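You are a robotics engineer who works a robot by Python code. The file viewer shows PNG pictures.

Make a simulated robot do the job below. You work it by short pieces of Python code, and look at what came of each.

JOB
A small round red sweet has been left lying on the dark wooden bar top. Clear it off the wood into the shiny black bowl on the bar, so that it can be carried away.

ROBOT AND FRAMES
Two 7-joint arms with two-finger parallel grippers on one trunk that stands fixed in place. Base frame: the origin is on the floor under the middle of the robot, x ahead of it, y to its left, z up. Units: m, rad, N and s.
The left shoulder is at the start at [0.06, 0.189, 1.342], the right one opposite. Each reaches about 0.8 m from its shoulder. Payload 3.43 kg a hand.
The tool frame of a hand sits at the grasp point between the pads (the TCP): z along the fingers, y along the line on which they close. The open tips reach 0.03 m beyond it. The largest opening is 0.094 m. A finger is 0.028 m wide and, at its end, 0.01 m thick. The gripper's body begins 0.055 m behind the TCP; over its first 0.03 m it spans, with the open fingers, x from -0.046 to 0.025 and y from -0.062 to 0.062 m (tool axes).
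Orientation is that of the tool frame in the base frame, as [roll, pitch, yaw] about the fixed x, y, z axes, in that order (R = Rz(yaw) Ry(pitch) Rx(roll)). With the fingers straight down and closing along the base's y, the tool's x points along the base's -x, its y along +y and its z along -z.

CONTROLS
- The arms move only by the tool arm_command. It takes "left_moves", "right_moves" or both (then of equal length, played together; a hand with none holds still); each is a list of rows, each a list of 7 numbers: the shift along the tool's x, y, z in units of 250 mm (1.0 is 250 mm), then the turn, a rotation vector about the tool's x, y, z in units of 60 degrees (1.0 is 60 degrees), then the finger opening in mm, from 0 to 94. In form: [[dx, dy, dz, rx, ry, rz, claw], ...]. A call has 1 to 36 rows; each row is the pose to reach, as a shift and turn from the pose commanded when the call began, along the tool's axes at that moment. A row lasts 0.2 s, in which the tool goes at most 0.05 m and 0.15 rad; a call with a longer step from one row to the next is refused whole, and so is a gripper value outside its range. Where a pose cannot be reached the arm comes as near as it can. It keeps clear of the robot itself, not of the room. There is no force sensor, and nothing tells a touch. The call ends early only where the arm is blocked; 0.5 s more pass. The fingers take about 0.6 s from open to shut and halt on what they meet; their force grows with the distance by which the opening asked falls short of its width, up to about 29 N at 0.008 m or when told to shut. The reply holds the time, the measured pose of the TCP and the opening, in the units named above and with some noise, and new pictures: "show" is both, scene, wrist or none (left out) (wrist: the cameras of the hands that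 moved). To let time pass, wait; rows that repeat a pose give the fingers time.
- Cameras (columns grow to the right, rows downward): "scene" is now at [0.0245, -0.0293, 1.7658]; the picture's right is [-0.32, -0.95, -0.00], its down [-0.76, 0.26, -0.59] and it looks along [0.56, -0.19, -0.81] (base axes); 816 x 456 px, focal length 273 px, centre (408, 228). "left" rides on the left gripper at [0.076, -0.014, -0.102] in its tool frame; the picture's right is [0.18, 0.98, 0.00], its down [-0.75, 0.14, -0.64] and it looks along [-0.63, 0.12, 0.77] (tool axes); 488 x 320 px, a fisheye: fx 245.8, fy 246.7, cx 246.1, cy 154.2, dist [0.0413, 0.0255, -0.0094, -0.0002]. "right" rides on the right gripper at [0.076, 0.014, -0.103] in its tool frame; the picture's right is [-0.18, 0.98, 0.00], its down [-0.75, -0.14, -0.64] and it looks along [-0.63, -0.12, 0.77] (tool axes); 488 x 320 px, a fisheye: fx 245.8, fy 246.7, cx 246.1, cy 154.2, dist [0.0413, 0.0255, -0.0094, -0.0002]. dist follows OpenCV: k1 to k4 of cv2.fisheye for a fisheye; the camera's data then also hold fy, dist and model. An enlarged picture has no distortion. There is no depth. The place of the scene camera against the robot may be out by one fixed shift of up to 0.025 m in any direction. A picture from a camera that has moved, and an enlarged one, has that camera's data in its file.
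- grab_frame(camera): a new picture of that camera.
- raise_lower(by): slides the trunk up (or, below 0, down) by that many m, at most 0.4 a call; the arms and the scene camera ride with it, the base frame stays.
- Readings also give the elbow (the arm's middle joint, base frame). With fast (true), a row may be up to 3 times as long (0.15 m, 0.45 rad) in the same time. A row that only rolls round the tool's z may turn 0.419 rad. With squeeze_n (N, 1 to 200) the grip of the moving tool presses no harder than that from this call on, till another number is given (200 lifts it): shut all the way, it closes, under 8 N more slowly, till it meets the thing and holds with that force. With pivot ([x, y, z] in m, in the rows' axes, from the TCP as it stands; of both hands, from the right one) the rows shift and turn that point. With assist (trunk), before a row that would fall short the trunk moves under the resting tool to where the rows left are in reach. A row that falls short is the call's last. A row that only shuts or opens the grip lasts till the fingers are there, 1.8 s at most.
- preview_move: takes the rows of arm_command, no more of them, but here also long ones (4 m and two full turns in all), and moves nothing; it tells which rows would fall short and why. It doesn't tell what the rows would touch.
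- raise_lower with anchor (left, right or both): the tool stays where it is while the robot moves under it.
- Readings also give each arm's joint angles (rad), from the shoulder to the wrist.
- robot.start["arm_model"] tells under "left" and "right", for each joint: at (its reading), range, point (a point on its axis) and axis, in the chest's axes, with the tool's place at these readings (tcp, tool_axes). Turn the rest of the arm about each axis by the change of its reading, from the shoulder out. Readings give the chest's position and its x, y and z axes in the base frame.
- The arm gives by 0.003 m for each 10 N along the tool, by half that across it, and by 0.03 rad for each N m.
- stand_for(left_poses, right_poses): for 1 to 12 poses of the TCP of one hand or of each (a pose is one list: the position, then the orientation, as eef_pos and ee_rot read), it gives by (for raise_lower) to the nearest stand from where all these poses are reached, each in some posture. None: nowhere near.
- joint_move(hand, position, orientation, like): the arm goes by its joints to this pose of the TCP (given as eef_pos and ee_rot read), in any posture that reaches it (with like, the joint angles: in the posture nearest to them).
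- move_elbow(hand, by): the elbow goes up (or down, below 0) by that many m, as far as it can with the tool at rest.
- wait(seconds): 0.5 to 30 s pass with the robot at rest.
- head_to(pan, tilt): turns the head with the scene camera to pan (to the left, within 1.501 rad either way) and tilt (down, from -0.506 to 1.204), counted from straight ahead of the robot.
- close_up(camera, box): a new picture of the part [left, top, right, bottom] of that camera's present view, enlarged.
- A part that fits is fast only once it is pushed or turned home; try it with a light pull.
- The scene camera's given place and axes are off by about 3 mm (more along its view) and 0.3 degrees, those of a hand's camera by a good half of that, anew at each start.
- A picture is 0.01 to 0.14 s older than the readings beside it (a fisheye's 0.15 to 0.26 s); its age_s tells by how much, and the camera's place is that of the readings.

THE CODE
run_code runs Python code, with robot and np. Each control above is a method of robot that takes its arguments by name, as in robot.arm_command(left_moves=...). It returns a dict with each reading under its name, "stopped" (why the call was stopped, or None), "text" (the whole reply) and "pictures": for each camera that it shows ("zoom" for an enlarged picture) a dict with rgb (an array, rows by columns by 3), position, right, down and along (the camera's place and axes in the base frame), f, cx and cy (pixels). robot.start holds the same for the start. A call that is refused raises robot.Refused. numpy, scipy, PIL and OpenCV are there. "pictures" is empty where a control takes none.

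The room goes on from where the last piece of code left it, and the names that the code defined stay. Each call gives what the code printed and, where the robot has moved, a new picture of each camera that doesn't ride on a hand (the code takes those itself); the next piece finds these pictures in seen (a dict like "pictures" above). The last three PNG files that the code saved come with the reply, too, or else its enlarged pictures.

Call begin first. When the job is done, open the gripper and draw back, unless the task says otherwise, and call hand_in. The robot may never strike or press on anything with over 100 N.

Request:
begin()

```text
The code runs in /workdir/runs/start0.
time_s: 0.0
left_eef_pos: [0.3933, 0.1879, 1.3083]
left_ee_rot: [-3.141, 0.0, 3.14]
left_opening: 0.0938
left_joint angles: [0.0, 0.209, -0.026, 2.03, 0.0, 0.929, 0.0]
left_elbow: [0.1543, 0.1884, 1.6428]
right_eef_pos: [0.1631, -0.4311, 1.3074]
right_ee_rot: [3.141, -0.002, 3.14]
right_opening: 0.0943
right_joint angles: [1.169, 0.007, -0.028, 2.29, 0.0, 0.873, -1.169]
right_elbow: [0.0709, -0.2187, 1.6587]
trunk travel left (down, up): [-0.914, 0.076]
chest position: [0.0017, -0.0, 1.3421]
chest axes: [[1.0, 0.0, -0.0006], [0.0, 1.0, 0.0005], [0.0006, -0.0005, 1.0]]
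head pan, tilt: [-0.328, 0.937]
at 0 s; pictures: scene
```

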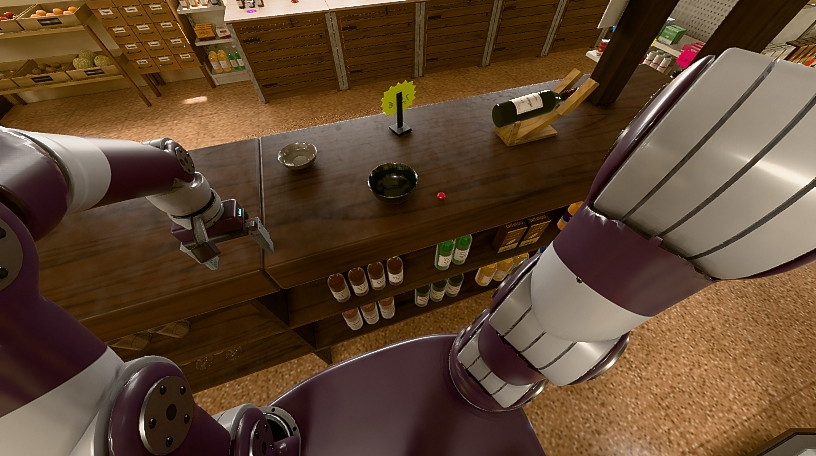

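```python
from PIL import Image
print(robot.start.keys())
p=robot.start['pictures']['scene']
print({k:v for k,v in p.items() if k!='rgb'})
r=robot.close_up(camera='scene',box=[340,140,476,216])
Image.fromarray(r['pictures']['zoom']['rgb']).save('z.png')
print({k:v for k,v in r['pictures']['zoom'].items() if k!='rgb'})
for c in ['left','right']:
    r=robot.grab_frame(camera=c)
    Image.fromarray(r['pictures'][c]['rgb']).save(c+'.png')
    print({k:v for k,v in r['pictures'][c].items() if k!='rgb'})
print(r['text'])
print(robot.start['arm_model'])
```

```text
dict_keys(['stopped', 'text', 'time_s', 'left_eef_pos', 'left_ee_rot', 'left_opening', 'left_joint angles', 'left_elbow', 'right_eef_pos', 'right_ee_rot', 'right_opening', 'right_joint angles', 'right_elbow', 'trunk travel left (down, up)', 'chest position', 'chest axes', 'head pan, tilt', 'pictures', 'arm_model'])
{'position': array([ 0.0245, -0.0293,  1.7658]), 'right': array([-3.220e-01, -9.467e-01, -3.000e-04]), 'down': array([-0.7636,  0.2599, -0.591 ]), 'along': array([ 0.5596, -0.1901, -0.8067]), 'f': 273.4, 'cx': 408.0, 'cy': 228.0, 'age_s': 0.015}
{'position': array([ 0.0245, -0.0293,  1.7658]), 'right': array([-3.220e-01, -9.467e-01, -3.000e-04]), 'down': array([-0.7636,  0.2599, -0.591 ]), 'along': array([ 0.5596, -0.1901, -0.8067]), 'f': 1640.4, 'cx': 408.0, 'cy': 528.0, 'age_s': 0.015}
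{'position': array([0.3163, 0.1722, 1.409 ]), 'right': array([-0.1837,  0.983 ,  0.    ]), 'down': array([0.7541, 0.1409, 0.6416]), 'along': array([ 0.6306,  0.1179, -0.7671]), 'f': 245.8, 'cx': 246.1, 'cy': 154.2, 'fy': 246.7, 'dist': array([ 0.0413,  0.0255, -0.0094, -0.0002]), 'model': 'fisheye', 'age_s': 0.215}
{'position': array([ 0.0859, -0.4165,  1.409 ]), 'right': array([0.1841, 0.9829, 0.002 ]), 'down': array([ 0.7541, -0.1426,  0.6411]), 'along': array([ 0.6305, -0.1165, -0.7674]), 'f': 245.8, 'cx': 246.1, 'cy': 154.2, 'fy': 246.7, 'dist': array([ 0.0413,  0.0255, -0.0094, -0.0002]), 'model': 'fisheye', 'age_s': 0.164}
taken
{'left': {'at': [0.0, 0.20979, -0.02601, 2.02999, 0.0, 0.92782, -0.00017], 'range': [[-2.25147, 2.25147], [-0.31416, 2.70526], [-0.45379, 1.65806], [0.03491, 2.56563], [-2.86234, 2.86234], [-2.00713, 0.95993], [-3.00197, 3.00197]], 'point': [[0.0593, 0.1895, -0.0997], [0.0593, 0.1895, 0.0003], [0.0922, 0.1896, 0.1556], [0.1552, 0.1897, 0.3054], [0.2453, 0.1897, 0.2813], [0.3926, 0.1896, 0.1712], [0.3926, 0.1896, 0.1012]], 'axis': [[-0.0006, 0.0005, 1.0], [0.0, 1.0, -0.0005], [0.0, 1.0, -0.0005], [0.0, 1.0, -0.0005], [-0.8007, 0.0003, 0.599], [0.0, 1.0, -0.0006], [-0.0007, 0.0006, 1.0]], 'slides': [False, False, False, False, False, False, False], 'tcp': [0.3927, 0.1895, -0.0338], 'tool_axes': [[-1.0, 0.0001, -0.0007], [0.0001, 1.0, -0.0006], [0.0007, -0.0006, -1.0]]}, 'right': {'at': [1.16885, 0.00716, -0.02827, 2.2897, -0.00017, 0.87301, -1.16885], 'range': [[-2.25147, 2.25147], [-0.31416, 2.70526], [-0.45379, 1.65806], [0.03491, 2.56563], [-2.86234, 2.86234], [-2.00713, 0.95993], [-3.00197, 3.00197]], 'point': [[0.0593, -0.1882, -0.0995], [0.0593, -0.1881, 0.0005], [0.0596, -0.1891, 0.1593], [0.0718, -0.2179, 0.3188], [0.1064, -0.2994, 0.2898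], [0.1616, -0.4292, 0.1717], [0.1617, -0.4292, 0.1017]], 'axis': [[0.0006, -0.0005, -1.0], [0.9203, 0.3912, 0.0003], [0.9203, 0.3912, 0.0003], [0.9203, 0.3912, 0.0003], [0.3001, -0.7056, -0.6419], [0.9203, 0.3912, 0.0002], [0.0005, -0.0006, -1.0]], 'slides': [False, False, False, False, False, False, False], 'tcp': [0.1618, -0.4293, -0.0333], 'tool_axes': [[-1.0, 0.0, -0.0005], [0.0, 1.0, -0.0006], [0.0005, -0.0006, -1.0]]}}
at 0 s; pictures: z.png, left.png, right.png
```

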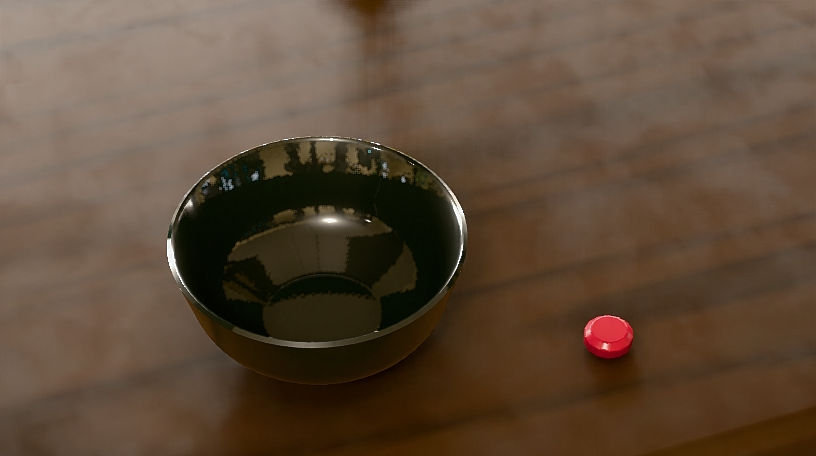

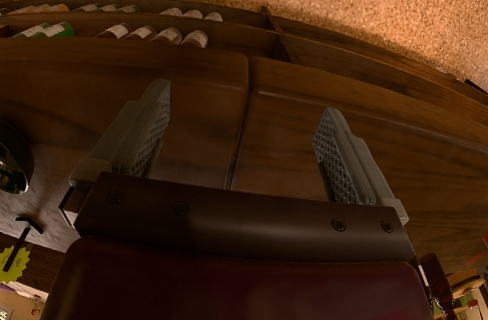

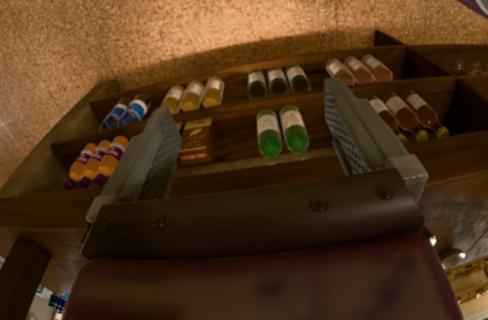

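```python
import cv2
from scipy.spatial.transform import Rotation as Rot
def ray(p,u,v):
    if p.get('model')=='fisheye':
        K=np.array([[p['f'],0,p['cx']],[0,p['fy'],p['cy']],[0,0,1.]])
        xd=np.array([(u-p['cx'])/p['f'],(v-p['cy'])/p['fy']]); td=np.linalg.norm(xd)
        k=p['dist']; th=td
        for i in range(30):
            th=td/(1+k[0]*th**2+k[1]*th**4+k[2]*th**6+k[3]*th**8)
        c=np.array([*(xd/max(td,1e-9)*np.sin(th)),np.cos(th)])
    else:
        c=np.array([(u-p['cx'])/p['f'],(v-p['cy'])/p['f'],1.])
    d=c[0]*np.array(p['right'])+c[1]*np.array(p['down'])+c[2]*np.array(p['along'])
    return np.array(p['position'],float),d/np.linalg.norm(d)
def proj(p,X):
    d=np.array(X)-p['position']; c=np.array([d@p['right'],d@p['down'],d@p['along']])
    if p.get('model')=='fisheye':
        r=np.hypot(c[0],c[1]); th=np.arctan2(r,c[2]); k=p['dist']
        td=th*(1+k[0]*th**2+k[1]*th**4+k[2]*th**6+k[3]*th**8)
        return np.array([p['cx']+p['f']*td*c[0]/r,p['cy']+p['fy']*td*c[1]/r])
    return np.array([p['cx']+p['f']*c[0]/c[2],p['cy']+p['f']*c[1]/c[2]])
def tri(rays):
    A=np.zeros((3,3));b=np.zeros(3)
    for o,d in rays:
        M=np.eye(3)-np.outer(d,d);A+=M;b+=M@o
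    X=np.linalg.solve(A,b)
    return X,[float(np.linalg.norm(np.cross(X-o,d))) for o,d in rays]
def onz(r,z):
    o,d=r; return o+d*(z-o[2])/d[2]
S0=robot.start['pictures']['scene']
L0=robot.grab_frame(camera='left')['pictures']['left']
print(tri([ray(S0,263,266),ray(L0,249,58)]))
print(tri([ray(S0,400,129),ray(L0,30,224)]))
for z in (1.0,1.05,1.1,1.15):
    print(z,onz(ray(S0,441.5,196),z),onz(ray(S0,393,180),z+.06))
r=robot.close_up(camera='scene',box=[200,60,640,306])
Image.fromarray(r['pictures']['zoom']['rgb']).save('z.png')
```

```text
(array([0.36823663, 0.17427955, 1.26539277]), [0.010663461269957047, 0.010663461269956948])
(array([ 0.86105203, -0.2887371 ,  1.16603284]), [0.011536723088861292, 0.01153672308886135])
1.0 [ 0.65735492 -0.37870329  1.        ] [ 0.73874025 -0.21384157  1.06      ]
1.05 [ 0.61603506 -0.35589033  1.05      ] [ 0.68814233 -0.20076835  1.11      ]
1.1 [ 0.57471521 -0.33307737  1.1       ] [ 0.63754441 -0.18769513  1.16      ]
1.15 [ 0.53339535 -0.31026442  1.15      ] [ 0.58694649 -0.17462191  1.21      ]
at 0 s; pictures: z.png
```

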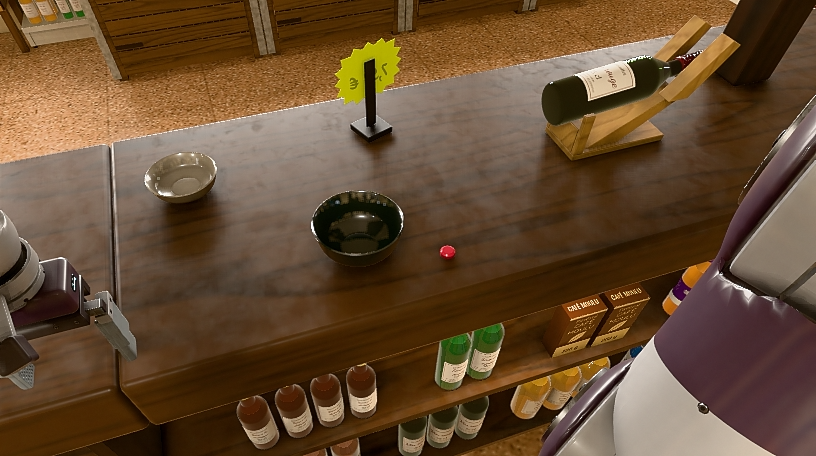

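```python
state={'r':robot.start}
def pose(r,h='right'):
    return np.array(r[h+'_eef_pos']),Rot.from_euler('xyz',r[h+'_ee_rot'])
cmd={'right':pose(robot.start),'left':pose(robot.start,'left')}
def rows_to(h,P,R,claw,step=0.03,rstep=0.1,hold=0):
    p0,R0=cmd[h]
    dp=R0.inv().apply(np.array(P)-p0); rv=(R0.inv()*R).as_rotvec()
    n=max(1,int(np.ceil(max(np.linalg.norm(dp)/step,np.linalg.norm(rv)/rstep))))
    rows=[[*(dp*i/n/0.25),*(rv*i/n/(np.pi/3)),claw] for i in range(1,n+1)]
    rows+= [rows[-1]]*hold
    return [[float(x) for x in r] for r in rows]
def go(h,P,R,claw,step=0.03,rstep=0.1,hold=0,show='none',**kw):
    rows=rows_to(h,P,R,claw,step,rstep,hold)
    r=robot.arm_command(**{h+'_moves':rows},show=show,**kw)
    cmd[h]=(np.array(P,float),R)
    state['r']=r
    p,Rm=pose(r,h)
    print('stopped',r['stopped'],'pos',p,'err',np.round(p-P,4),'roterr',np.round((Rm*R.inv()).as_rotvec(),3),'open',r[h+'_opening'])
    if r['stopped']: print(r['text'])
    return r
def save(p,n,s=1):
    im=Image.fromarray(p['rgb'])
    if s!=1: im=im.resize((im.width*s,im.height*s),Image.LANCZOS)
    im.save(n)
DOWN=Rot.from_euler('xyz',[np.pi,0,np.pi])
print(robot.preview_move(right_moves=rows_to('right',[0.46,-0.33,1.35],DOWN,94))['text'])
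r=go('right',[0.46,-0.33,1.35],DOWN,94)
print(r['text'])
R1=robot.grab_frame(camera='right')['pictures']['right']
save(R1,'r.png',2)
```

```text
right hand would fall short: row 6, 7, 8, 9, 10, 11 (row 6: joint 6 at its end (1 is at the shoulder); short by 0.029 m and 0.0 rad; no clear posture reaches the last pose from here; it does with the tool turned by [0.192, -0.192, 0.0] rad about the base axes; with assist the robot looks for a place from which the rows are in reach)
stopped None pos [ 0.2908 -0.3856  1.3262] err [-0.1692 -0.0556 -0.0238] roterr [ 0.003  0.003 -0.002] open 0.0943
time_s: 2.2
left_eef_pos: [0.3935, 0.1882, 1.3082]
left_ee_rot: [3.141, -0.002, 3.14]
left_opening: 0.0938
left_joint angles: [0.0, 0.209, -0.026, 2.03, 0.0, 0.929, 0.0]
left_elbow: [0.1543, 0.1884, 1.6428]
right_eef_pos: [0.2908, -0.3856, 1.3262]
right_ee_rot: [3.139, -0.003, 3.14]
right_opening: 0.0943
right_joint angles: [0.705, 0.103, -0.047, 2.119, 0.0, 0.967, -0.705]
right_elbow: [0.1069, -0.2293, 1.6553]
right hand out of reach, approached as far as the arm can: row 5 (row 5: joint 6 at its end (1 is at the shoulder); short by 0.008 m and 0.0 rad)
right joints allow a turn about the tool's z of: [3.665, -2.269]
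trunk travel left (down, up): [-0.914, 0.076]
chest position: [0.002, 0.0001, 1.3421]
chest axes: [[1.0, 0.0, -0.0008], [0.0, 1.0, 0.0005], [0.0008, -0.0005, 1.0]]
head pan, tilt: [-0.328, 0.937]
at 2 s; pictures: scene, r.png
```

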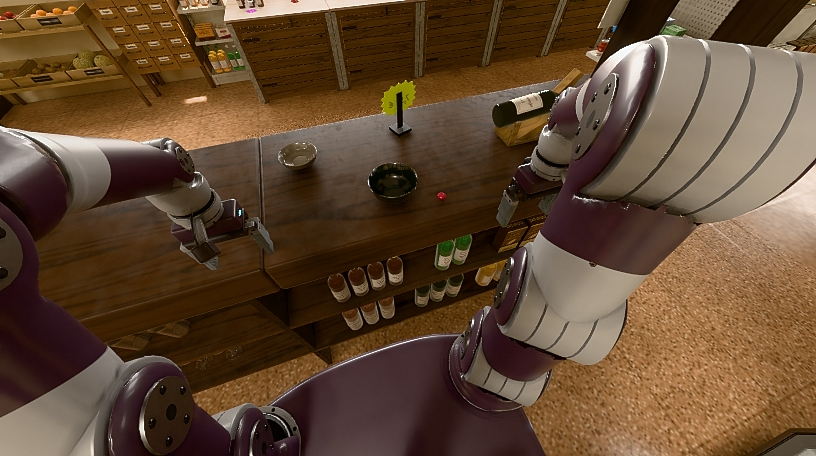

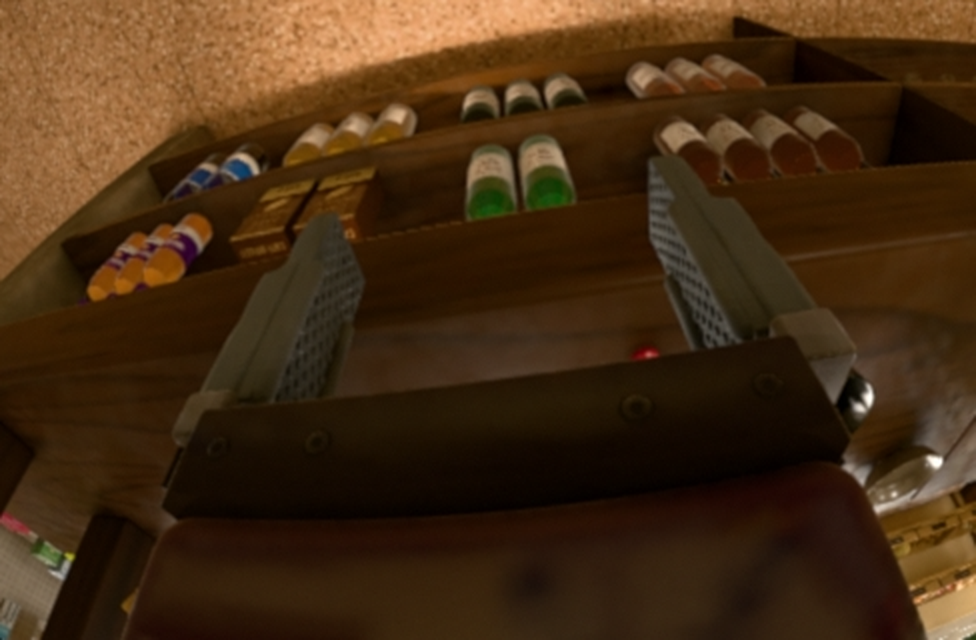

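```python
cmd['right']=pose(r)
X,e=tri([ray(S0,441.5,195.5),ray(R1,323,179)]);print(X,e)
for P in ([0.5,-0.33,1.25],[0.5,-0.33,1.28],X+[0,0,0.1],X+[0,0,0.02],[0.65,-0.19,X[2]+0.06],[0.65,-0.19,X[2]+0.13]):
    print(P,robot.preview_move(right_moves=rows_to('right',P,DOWN,94))['text'])
    print(robot.stand_for(right_poses=[[*map(float,P),np.pi,0,np.pi]])['text'])
```

```text
[ 0.5188128  -0.3028135   1.15968328] [0.006763691716114856, 0.006763691716114714]
[0.5, -0.33, 1.25] every row is in reach
by: None
[0.5, -0.33, 1.28] right hand would fall short: row 6, 7, 8 (row 6: joint 3, 6 at its end (1 is at the shoulder); short by 0.028 m and 0.017 rad; the last pose is in reach with the trunk moved by 0.05 m; with assist the robot looks for a place from which the rows are in reach)
by: None
[ 0.5188128  -0.3028135   1.25968328] right hand would fall short: row 8, 9 (row 8: joint 6 at its end (1 is at the shoulder); short by 0.026 m and 0.0 rad; the last pose is in reach with the trunk moved by 0.05 m; with assist the robot looks for a place from which the rows are in reach)
by: None
[ 0.5188128  -0.3028135   1.17968328] every row is in reach
by: 0.0
[0.65, -0.19, np.float64(1.2196832793039019)] right hand would fall short: row 9, 10, 11, 12, 13, 14, 15 (row 9: joint 6 at its end (1 is at the shoulder); short by 0.016 m and 0.0 rad; no clear posture reaches the last pose from here; it does with the tool turned by [0.0, -0.262, 0.0] rad about the base axes; with assist the robot looks for a place from which the rows are in reach)
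by: None
[0.65, -0.19, np.float64(1.289683279303902)] right hand would fall short: row 3, 4, 5, 6, 7, 8, 9, 10, 11, 12, 13, 14 (row 3: joint 6 at its end (1 is at the shoulder); short by 0.01 m and 0.0 rad; no clear posture reaches the last pose from here; it does with the tool turned by [0.367, -0.367, 0.0] rad about the base axes; with assist the robot looks for a place from which the rows are in reach)
by: None
at 2 s; pictures: scene
```

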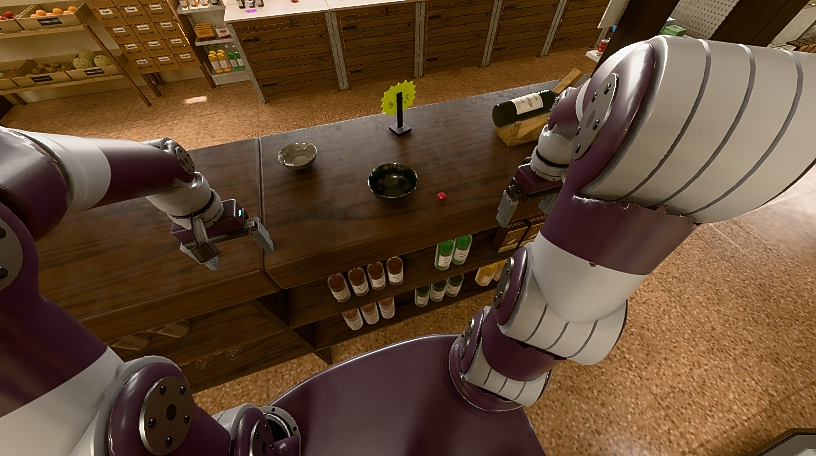

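```python
r=robot.raise_lower(by=0.07)
print(r['text'])
cmd['right']=pose(r); cmd['left']=pose(r,'left')
P=[0.48,-0.31,1.30]
t=robot.preview_move(right_moves=rows_to('right',P,DOWN,94))['text'];print(t)
if 'every row' in t:
    r=go('right',P,DOWN,94)
    robot.wait(seconds=0.5)
    R2=robot.grab_frame(camera='right')['pictures']['right']
    save(R2,'r.png',2)
```

```text
time_s: 3.6
left_eef_pos: [0.3942, 0.1862, 1.3769]
left_ee_rot: [3.141, -0.002, 3.14]
left_opening: 0.0938
left_joint angles: [0.0, 0.232, -0.07, 2.053, 0.0, 0.929, 0.002]
left_elbow: [0.1554, 0.1883, 1.7163]
right_eef_pos: [0.2915, -0.3857, 1.3948]
right_ee_rot: [3.139, -0.003, 3.14]
right_opening: 0.0943
right_joint angles: [0.707, 0.093, -0.026, 2.107, 0.0, 0.969, -0.707]
right_elbow: [0.1055, -0.2294, 1.7261]
trunk travel left (down, up): [-0.984, 0.006]
chest position: [0.0017, 0.0001, 1.411]
chest axes: [[1.0, 0.0, -0.0011], [0.0, 1.0, 0.0005], [0.0011, -0.0005, 1.0]]
head pan, tilt: [-0.328, 0.937]
every row is in reach
stopped None pos [ 0.4799 -0.3111  1.3008] err [-0.0001 -0.0011  0.0008] roterr [ 0.001  0.003 -0.002] open 0.0943
at 6 s; pictures: scene, r.png
```

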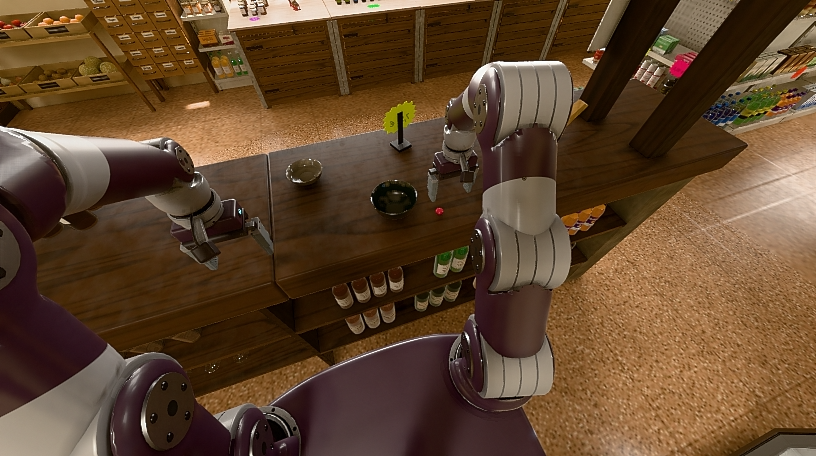

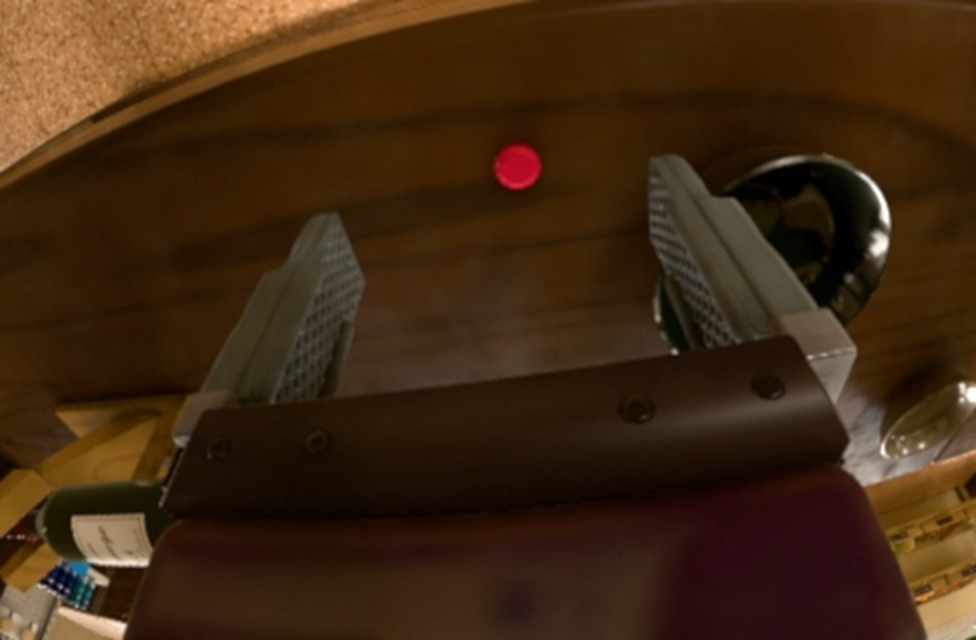

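```python
def red(p,near=None,rad=40):
    a=p['rgb'].astype(float)
    m=((a[...,0]>110)&(a[...,0]>2.4*a[...,1])&(a[...,2]>0.9*a[...,1])).astype(np.uint8)
    n,l,st,c=cv2.connectedComponentsWithStats(m)
    best=None
    for i in range(1,n):
        if near is not None and np.linalg.norm(c[i]-near)>rad: continue
        if best is None or st[i,4]>st[best,4]: best=i
    mm=(l==best).astype(np.uint8)
    pts=cv2.findNonZero(mm); hull=cv2.convexHull(pts); f=np.zeros_like(mm); cv2.fillConvexPoly(f,hull,1)
    ys,xs=np.nonzero(f)
    return np.array([xs.mean(),ys.mean()]),st[best],f.sum()
views=[R2]
for P in ([0.50,-0.38,1.29],[0.55,-0.31,1.28],[0.50,-0.26,1.29]):
    t=robot.preview_move(right_moves=rows_to('right',P,DOWN,94))['text'];print(t)
    if 'every row' in t:
        go('right',P,DOWN,94); robot.wait(seconds=0.5)
        views.append(robot.grab_frame(camera='right')['pictures']['right'])
rs=[]
for i,v in enumerate(views):
    c=red(v,proj(v,X)); print(c); rs.append(ray(v,*c[0]))
    if i: save(v,f'v{i}.png',2)
print(tri(rs))
```

```text
every row is in reach
stopped None pos [ 0.5003 -0.3785  1.2915] err [0.0003 0.0015 0.0015] roterr [ 0.003  0.003 -0.002] open 0.0943
right hand would fall short: row 3 (row 3: joint 6 at its end (1 is at the shoulder); short by 0.028 m and 0.0 rad; no clear posture reaches the last pose from here; it does with the tool turned by [-0.262, 0.0, 0.0] rad about the base axes; with assist the robot looks for a place from which the rows are in reach)
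every row is in reach
stopped None pos [ 0.5007 -0.2619  1.2945] err [ 0.0007 -0.0019  0.0045] roterr [ 0.001  0.003 -0.002] open 0.0943
(array([258.34216867,  83.05060241]), array([247,  72,  23,  23, 402], dtype=int32), np.uint64(415))
(array([324.45      ,  58.20909091]), array([313,  47,  24,  23, 420], dtype=int32), np.uint64(440))
(array([206.97330097,  76.41990291]), array([196,  66,  23,  22, 402], dtype=int32), np.uint64(412))
(array([ 0.5066615 , -0.30435461,  1.16379137]), [0.0010148102905660722, 0.0002881534680982172, 0.000980126500237358])
at 11 s; pictures: scene, v1.png, v2.png
```

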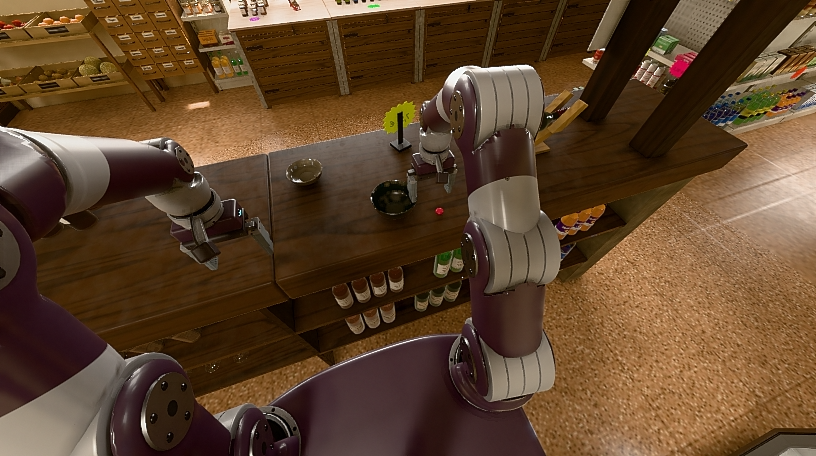

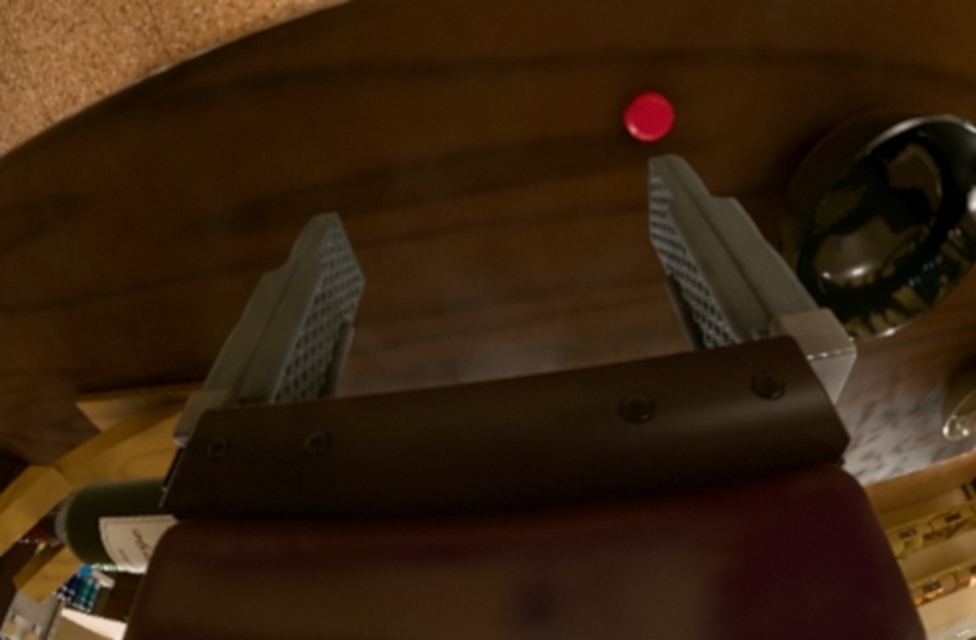

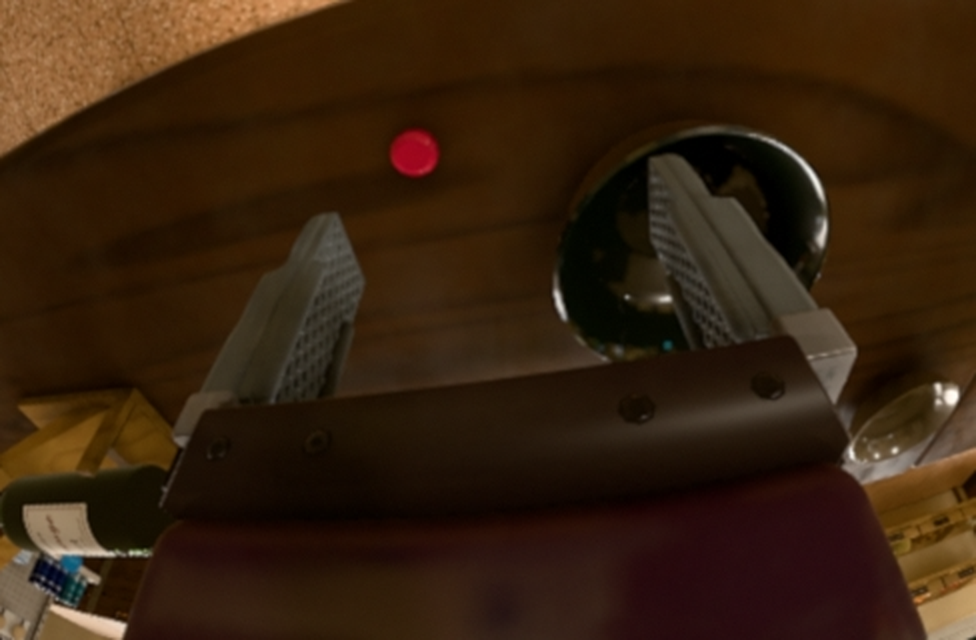

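```python
from scipy.optimize import least_squares
XS=tri(rs)[0]
Z0=dict(S0); Z0.update(f=1640.4,cx=408.,cy=528.)
obs=[(Z0,[(167,243),(200,178),(260,146),(325,136),(400,152),(450,193),(467,238),(440,298),(380,336),(310,348),(240,331),(190,295)],1)]
obs.append((views[3],[(553,290),(570,215),(620,160),(710,125),(790,150),(828,215),(822,272),(580,340)],2))
obs.append((views[0],[(725,185),(800,154),(860,172),(891,230),(875,290),(655,305),(668,345)],2))
obs.append((views[1],[(800,260),(830,180),(880,132),(935,115),(870,337),(930,305)],2))
def res(q):
    out=[]
    for i,(p,pts,s) in enumerate(obs):
        for u,v in pts:
            o,d=ray(p,(u+.5)/s-.5,(v+.5)/s-.5)
            if i==0: o=o+q[4:7]
            W=onz((o,d),q[2]); out.append(np.hypot(*(W[:2]-q[:2]))-q[3])
    o,d=ray(Z0,608.5,336.5); o=o+q[4:7]
    out+=list(2*np.cross(XS-o,d))
    out+=list(q[4:7]*0.05)
    return out
s=least_squares(res,[0.55,-0.17,1.21,0.07,0,0,0]);print(s.x,np.round(s.fun,4))
BOWL=s.x[:4]; SSH=s.x[4:7]
r=robot.close_up(camera='scene',box=[419,199,459,223]); save(r['pictures']['zoom'],'z.png')
ZS=r['pictures']['zoom']; print({k:v for k,v in ZS.items() if k!='rgb'})
```

```text
Traceback (most recent call last):
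  File "code7", line 6, in <module>
    obs.append((views[3],[(553,290),(570,215),(620,160),(710,125),(790,150),(828,215),(822,272),(580,340)],2))
                ~~~~~^^^
IndexError: list index out of range
at 11 s; pictures: none, as the robot has not moved
```

```python
obs.append((views[2],[(553,290),(570,215),(620,160),(710,125),(790,150),(828,215),(822,272),(580,340)],2))
obs.append((views[0],[(725,185),(800,154),(860,172),(891,230),(875,290),(655,305),(668,345)],2))
obs.append((views[1],[(800,260),(830,180),(880,132),(935,115),(870,337),(930,305)],2))
def res(q):
    out=[]
    for i,(p,pts,s) in enumerate(obs):
        for u,v in pts:
            o,d=ray(p,(u+.5)/s-.5,(v+.5)/s-.5)
            if i==0: o=o+q[4:7]
            W=onz((o,d),q[2]); out.append(np.hypot(*(W[:2]-q[:2]))-q[3])
    o,d=ray(Z0,608.5,336.5); o=o+q[4:7]
    out+=list(2*np.cross(XS-o,d))
    out+=list(q[4:7]*0.05)
    return out
s=least_squares(res,[0.55,-0.17,1.21,0.07,0,0,0]);print(s.x,np.round(s.fun,4))
BOWL=s.x[:4]; SSH=s.x[4:7]
r=robot.close_up(camera='scene',box=[419,199,459,223]); save(r['pictures']['zoom'],'z.png')
ZS=r['pictures']['zoom']; print({k:v for k,v in ZS.items() if k!='rgb'})
```

```text
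[ 0.56070664 -0.17847683  1.21900782  0.06775932  0.00466025 -0.0117987
 -0.02416162] [ 0.0005  0.0006 -0.0001  0.0003 -0.     -0.001  -0.     -0.0002  0.0004
  0.001  -0.0009 -0.0012  0.0005  0.0003  0.0002  0.0006 -0.0012 -0.0006
  0.0019 -0.0005 -0.0006 -0.0001 -0.0018  0.0005  0.0031  0.0007  0.0021
 -0.0031  0.0013  0.0015 -0.0004 -0.0004 -0.0034 -0.0001  0.0003 -0.0002
  0.0002 -0.0006 -0.0012]
{'position': array([ 0.0266, -0.0288,  1.8352]), 'right': array([-3.220e-01, -9.467e-01,  3.000e-04]), 'down': array([-0.7643,  0.2597, -0.5902]), 'along': array([ 0.5587, -0.1903, -0.8072]), 'f': 4374.5, 'cx': -88.0, 'cy': 500.0, 'age_s': 0.047}
at 11 s; pictures: z.png
```

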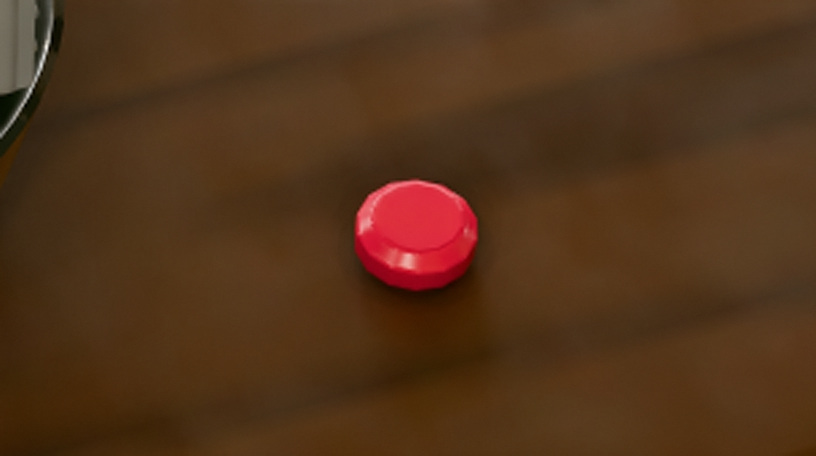

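```python
go('right',[XS[0],XS[1],1.275],DOWN,50)
for P in ([XS[0],XS[1],1.25],[XS[0],XS[1],1.215]):
    r=go('right',P,DOWN,50,step=0.015); robot.wait(seconds=0.5)
    v=robot.grab_frame(camera='right')['pictures']['right']; views.append(v)
    c=red(v,proj(v,XS)); print(c,proj(v,XS)); rs.append(ray(v,*c[0]))
    save(v,f'v{len(views)}.png',2)
print(tri(rs))
r=robot.close_up(camera='scene',box=[389,175,489,231]); save(r['pictures']['zoom'],'z.png')
```

```text
stopped None pos [ 0.5076 -0.303   1.2788] err [0.0009 0.0014 0.0038] roterr [ 0.001 -0.    -0.002] open 0.0501
stopped None pos [ 0.507  -0.3048  1.2528] err [ 0.0003 -0.0004  0.0028] roterr [ 0.001 -0.    -0.002] open 0.0501
(array([248.16561514,  78.35488959]), array([234,  65,  29,  27, 618], dtype=int32), np.uint64(634)) [246.70574167  78.51217737]
stopped None pos [ 0.5074 -0.3042  1.2176] err [0.0007 0.0002 0.0026] roterr [ 0.001 -0.    -0.002] open 0.0501
(array([248.76959064,  96.78479532]), array([232,  81,  34,  32, 831], dtype=int32), np.uint64(855)) [247.19475807  96.7130428 ]
(array([ 0.50694357, -0.30390563,  1.16326928]), [0.0013774516171602244, 8.454334836129942e-05, 0.0008984055677829079, 0.0007179176602614914, 0.0006232200184791898])
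at 16 s; pictures: scene, v4.png, v5.png, z.png
```

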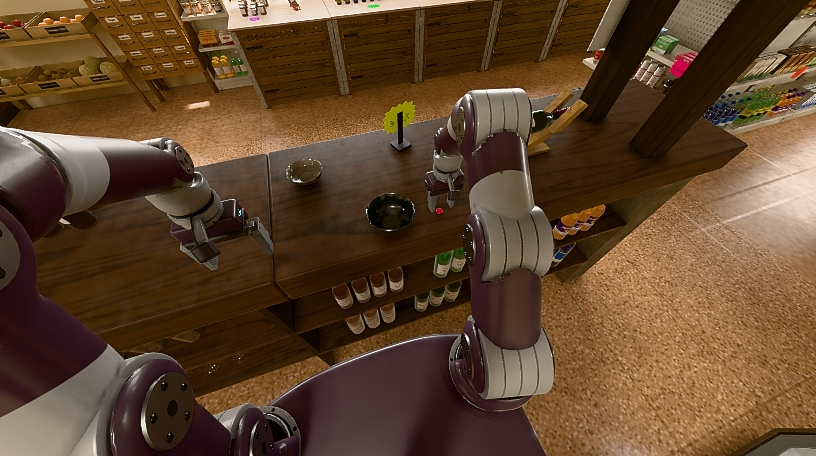

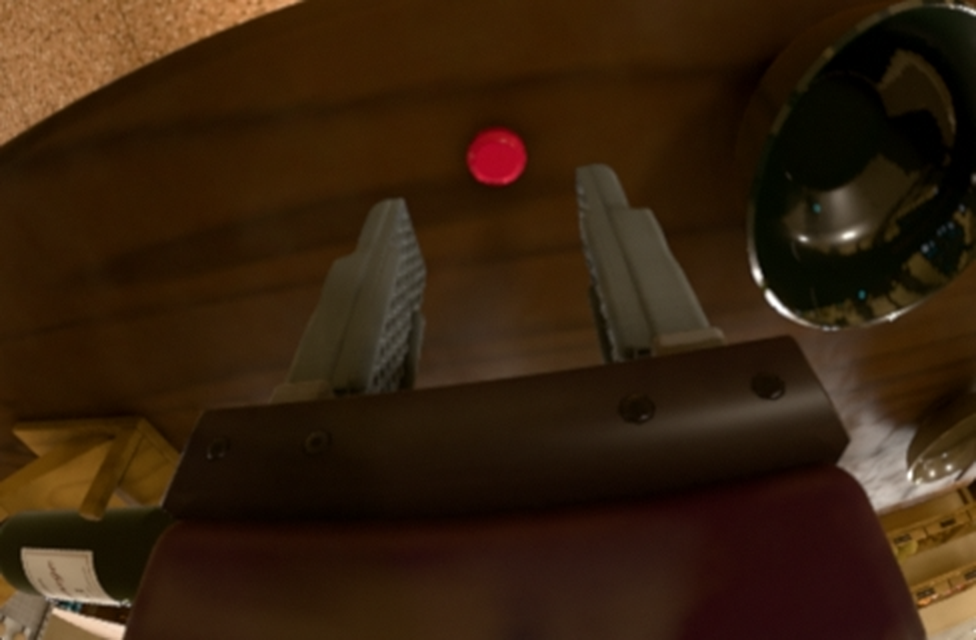

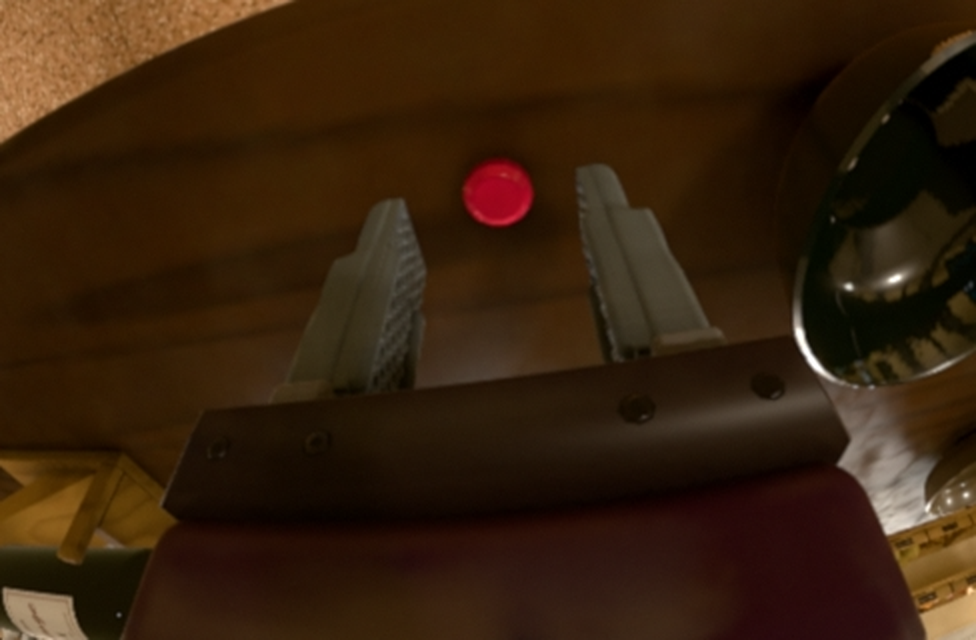

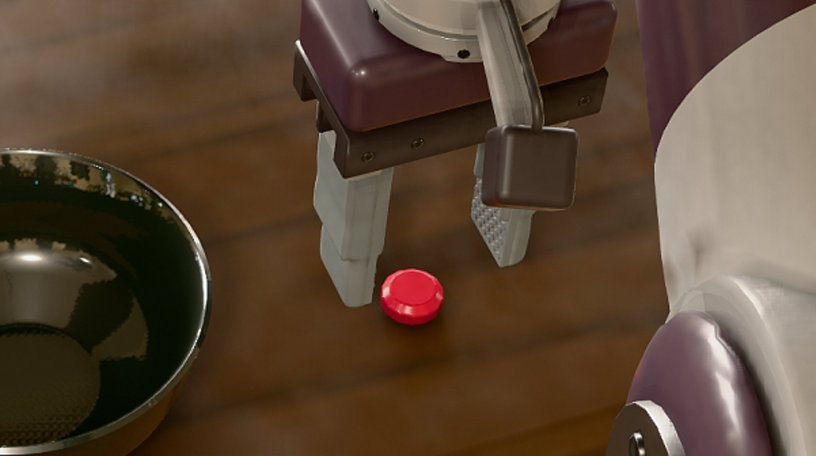

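```python
zs=[]
for i in range(2):
    r=robot.close_up(camera='scene',box=[340,165,476,241]); zs.append(r['pictures']['zoom']); save(zs[-1],f'z{i}.png')
    if i==0: robot.wait(seconds=2)
print({k:v for k,v in zs[-1].items() if k!='rgb'})
v=robot.grab_frame(camera='right')['pictures']['right']
im=v['rgb'].copy()
im=cv2.resize(im,None,fx=2,fy=2)
for a in np.linspace(0,2*np.pi,40):
    q=proj(v,BOWL[:3]+BOWL[3]*np.array([np.cos(a),np.sin(a),0]))*2+.5
    cv2.circle(im,(int(q[0]),int(q[1])),2,(0,255,0),-1)
Image.fromarray(im).save('r.png')
```

```text
{'position': array([ 0.0267, -0.029 ,  1.8351]), 'right': array([-3.220e-01, -9.467e-01,  2.000e-04]), 'down': array([-0.7644,  0.2598, -0.5901]), 'along': array([ 0.5587, -0.1902, -0.8073]), 'f': 1640.4, 'cx': 408.0, 'cy': 378.0, 'age_s': 0.042}
at 18 s; pictures: scene, z0.png, z1.png, r.png
```

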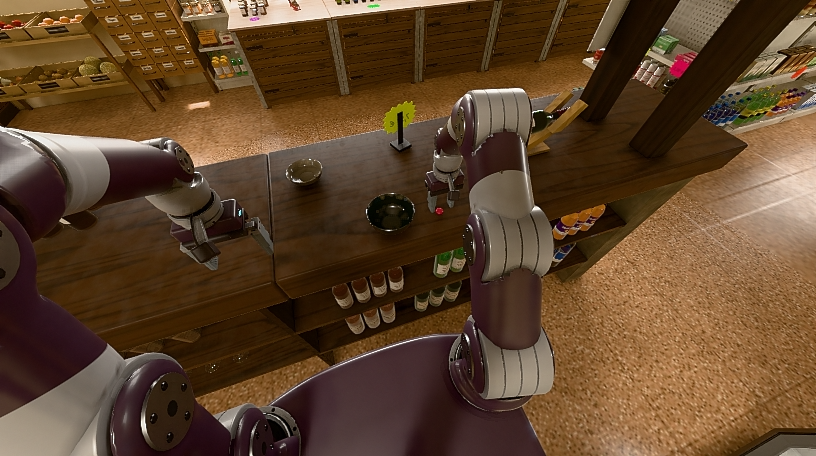

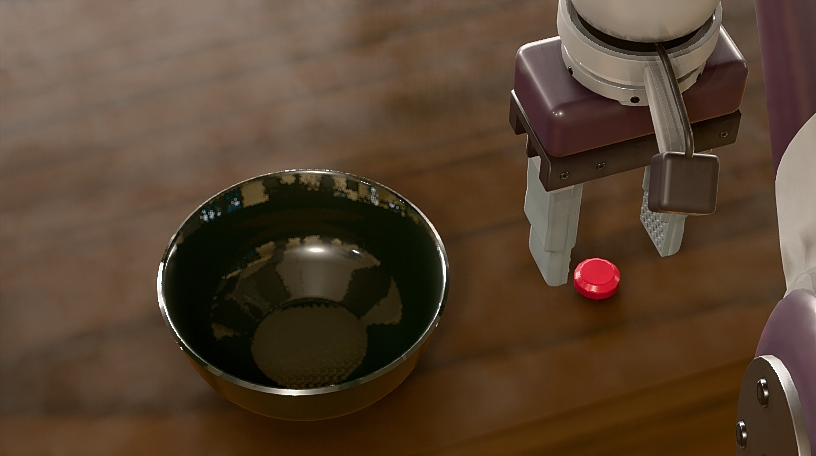

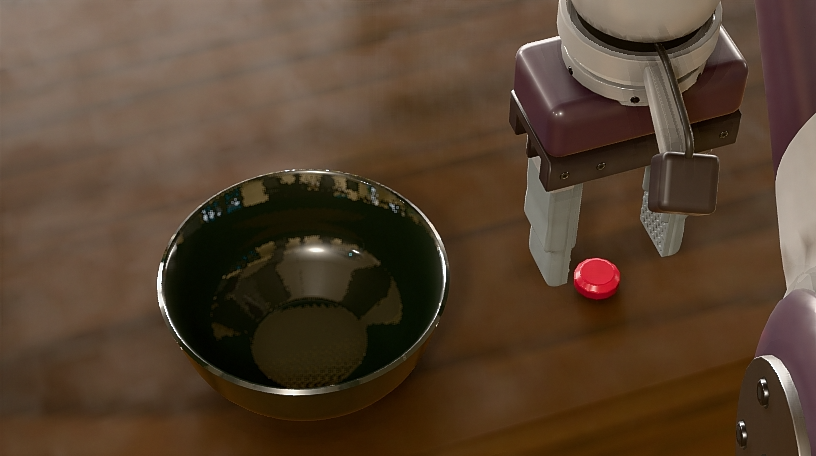

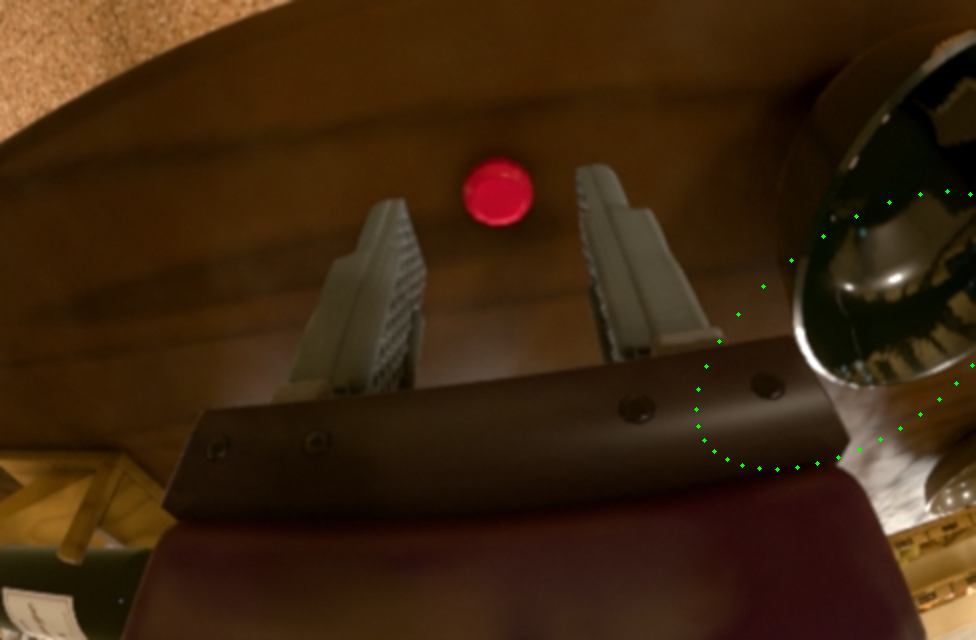

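```python
def fitbowl(obs,z=BOWL[2],rad=BOWL[3]):
    def res(q):
        out=[]
        for p,pts,s,sh in obs:
            for u,v in pts:
                o,d=ray(p,(u+.5)/s-.5,(v+.5)/s-.5)
                W=onz((o+sh,d),z); out.append(np.hypot(*(W[:2]-q[:2]))-rad)
        return out
    s=least_squares(res,[0.52,-0.17]); return s.x,np.round(s.fun,4)
print(fitbowl([(zs[1],[(157,283),(190,213),(250,178),(312,169),(380,183),(430,222),(449,277),(425,341),(370,381),(300,396),(230,381),(180,342)],1,SSH)]))
print(fitbowl([(v,[(794,310),(825,205),(880,115),(950,50),(860,387),(930,375)],2,0)]))
print(fitbowl([(views[3],[(749,240),(775,130),(830,50),(900,5),(830,331),(920,303)],2,0)]))
print(fitbowl([(obs[1][0],obs[1][1],2,0)]))
print(BOWL)
```

```text
(array([ 0.51282738, -0.15320745]), array([ 0.0008,  0.001 ,  0.0009,  0.0006,  0.0008,  0.0004,  0.0002,
        0.0005,  0.001 ,  0.0014,  0.0005, -0.0005]))
(array([ 0.51211418, -0.15201917]), array([ 0.0008, -0.0006, -0.0002, -0.0003, -0.0001, -0.0006]))
(array([ 0.51310484, -0.15165073]), array([-0.0003, -0.0007,  0.0003,  0.0008,  0.0012, -0.0004]))
(array([ 0.56080736, -0.1784198 ]), array([ 0.0006,  0.0004,  0.0003,  0.0007, -0.0011, -0.0006,  0.0019,
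       -0.0005]))
[ 0.56070664 -0.17847683  1.21900782  0.06775932]
at 18 s; pictures: none, as the robot has not moved
```

```python
XS=tri(rs)[0]
BOWL2=np.array([0.5125,-0.1523,BOWL[2]])
r=robot.wait(seconds=0.5); p,Rm=pose(r); print(p)
for y in (-0.025,0.025): print(proj(v,p+Rm.apply([0,y,0.03]))*2)
r=go('right',[XS[0],XS[1]+0.0003,1.195],DOWN,44,step=0.008,hold=2)
r=robot.wait(seconds=0.5); print(pose(r)[0])
v=robot.grab_frame(camera='right')['pictures']['right']; save(v,'r.png',2)
c=red(v,proj(v,XS)); print(c,proj(v,XS), onz(ray(v,*c[0]),XS[2]))
r=robot.close_up(camera='scene',box=[409,190,469,224]); save(r['pictures']['zoom'],'z.png')
```

```text
[ 0.5074 -0.3042  1.2178]
[417.6734509  243.71449636]
[576.31276154 218.75475105]
stopped None pos [ 0.5066 -0.3024  1.1974] err [-0.0003  0.0012  0.0024] roterr [ 0.001 -0.    -0.002] open 0.0444
[ 0.5067 -0.3024  1.1974]
(array([247.45026738, 112.85454545]), array([231,  96,  34,  34, 908], dtype=int32), np.uint64(935)) [247.00957319 113.01136839] [ 0.50687938 -0.3035929   1.16326928]
at 20 s; pictures: scene, r.png, z.png
```

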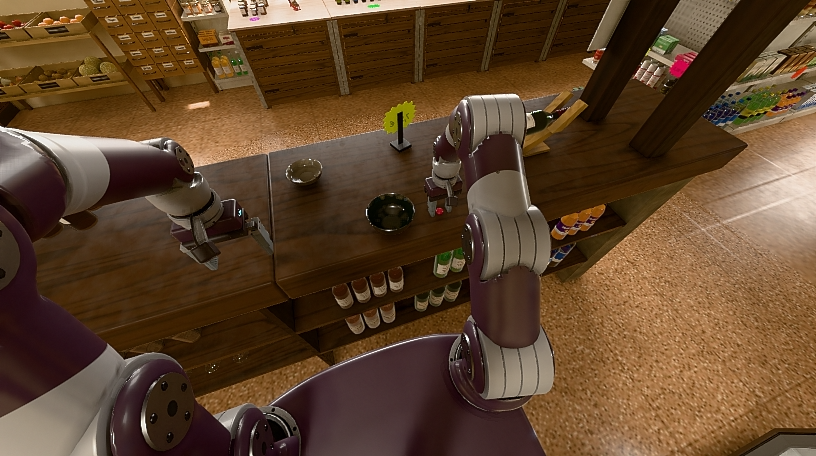

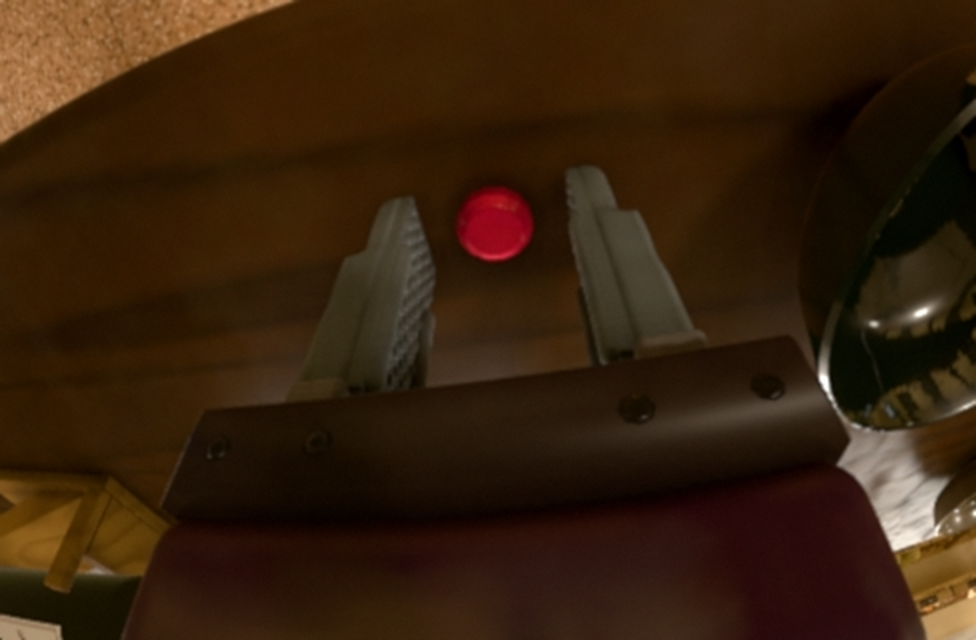

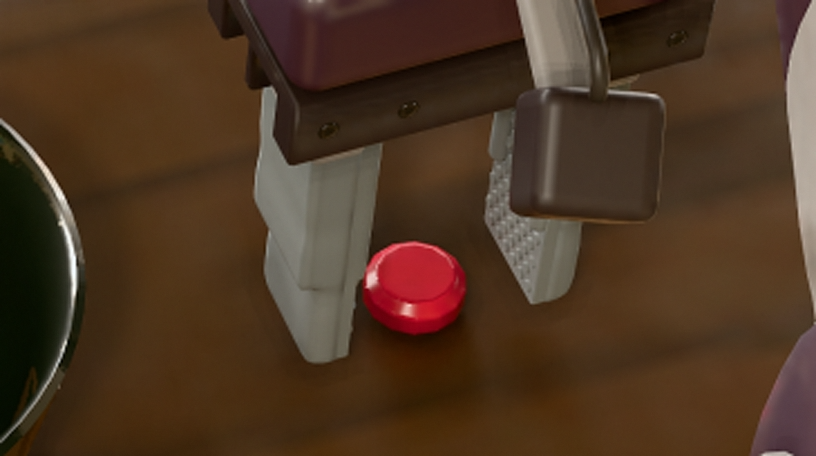

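```python
r=go('right',[XS[0],XS[1]-0.0005,1.188],DOWN,44,step=0.004,hold=2)
r=go('right',[XS[0],XS[1]-0.0005,1.188],DOWN,0,hold=3,squeeze_n=12)
r=robot.wait(seconds=0.5); print(pose(r)[0],r['right_opening'])
v=robot.grab_frame(camera='right')['pictures']['right']; save(v,'r.png',2)
r=robot.close_up(camera='scene',box=[409,190,469,224]); save(r['pictures']['zoom'],'z.png')
```

```text
stopped None pos [ 0.5072 -0.3037  1.1892] err [0.0003 0.0007 0.0012] roterr [ 0.001 -0.    -0.002] open 0.0444
stopped None pos [ 0.5067 -0.3037  1.1891] err [-0.0002  0.0007  0.0011] roterr [ 0.001 -0.    -0.002] open 0.023
[ 0.5067 -0.3037  1.1891] 0.023
at 23 s; pictures: scene, r.png, z.png
```

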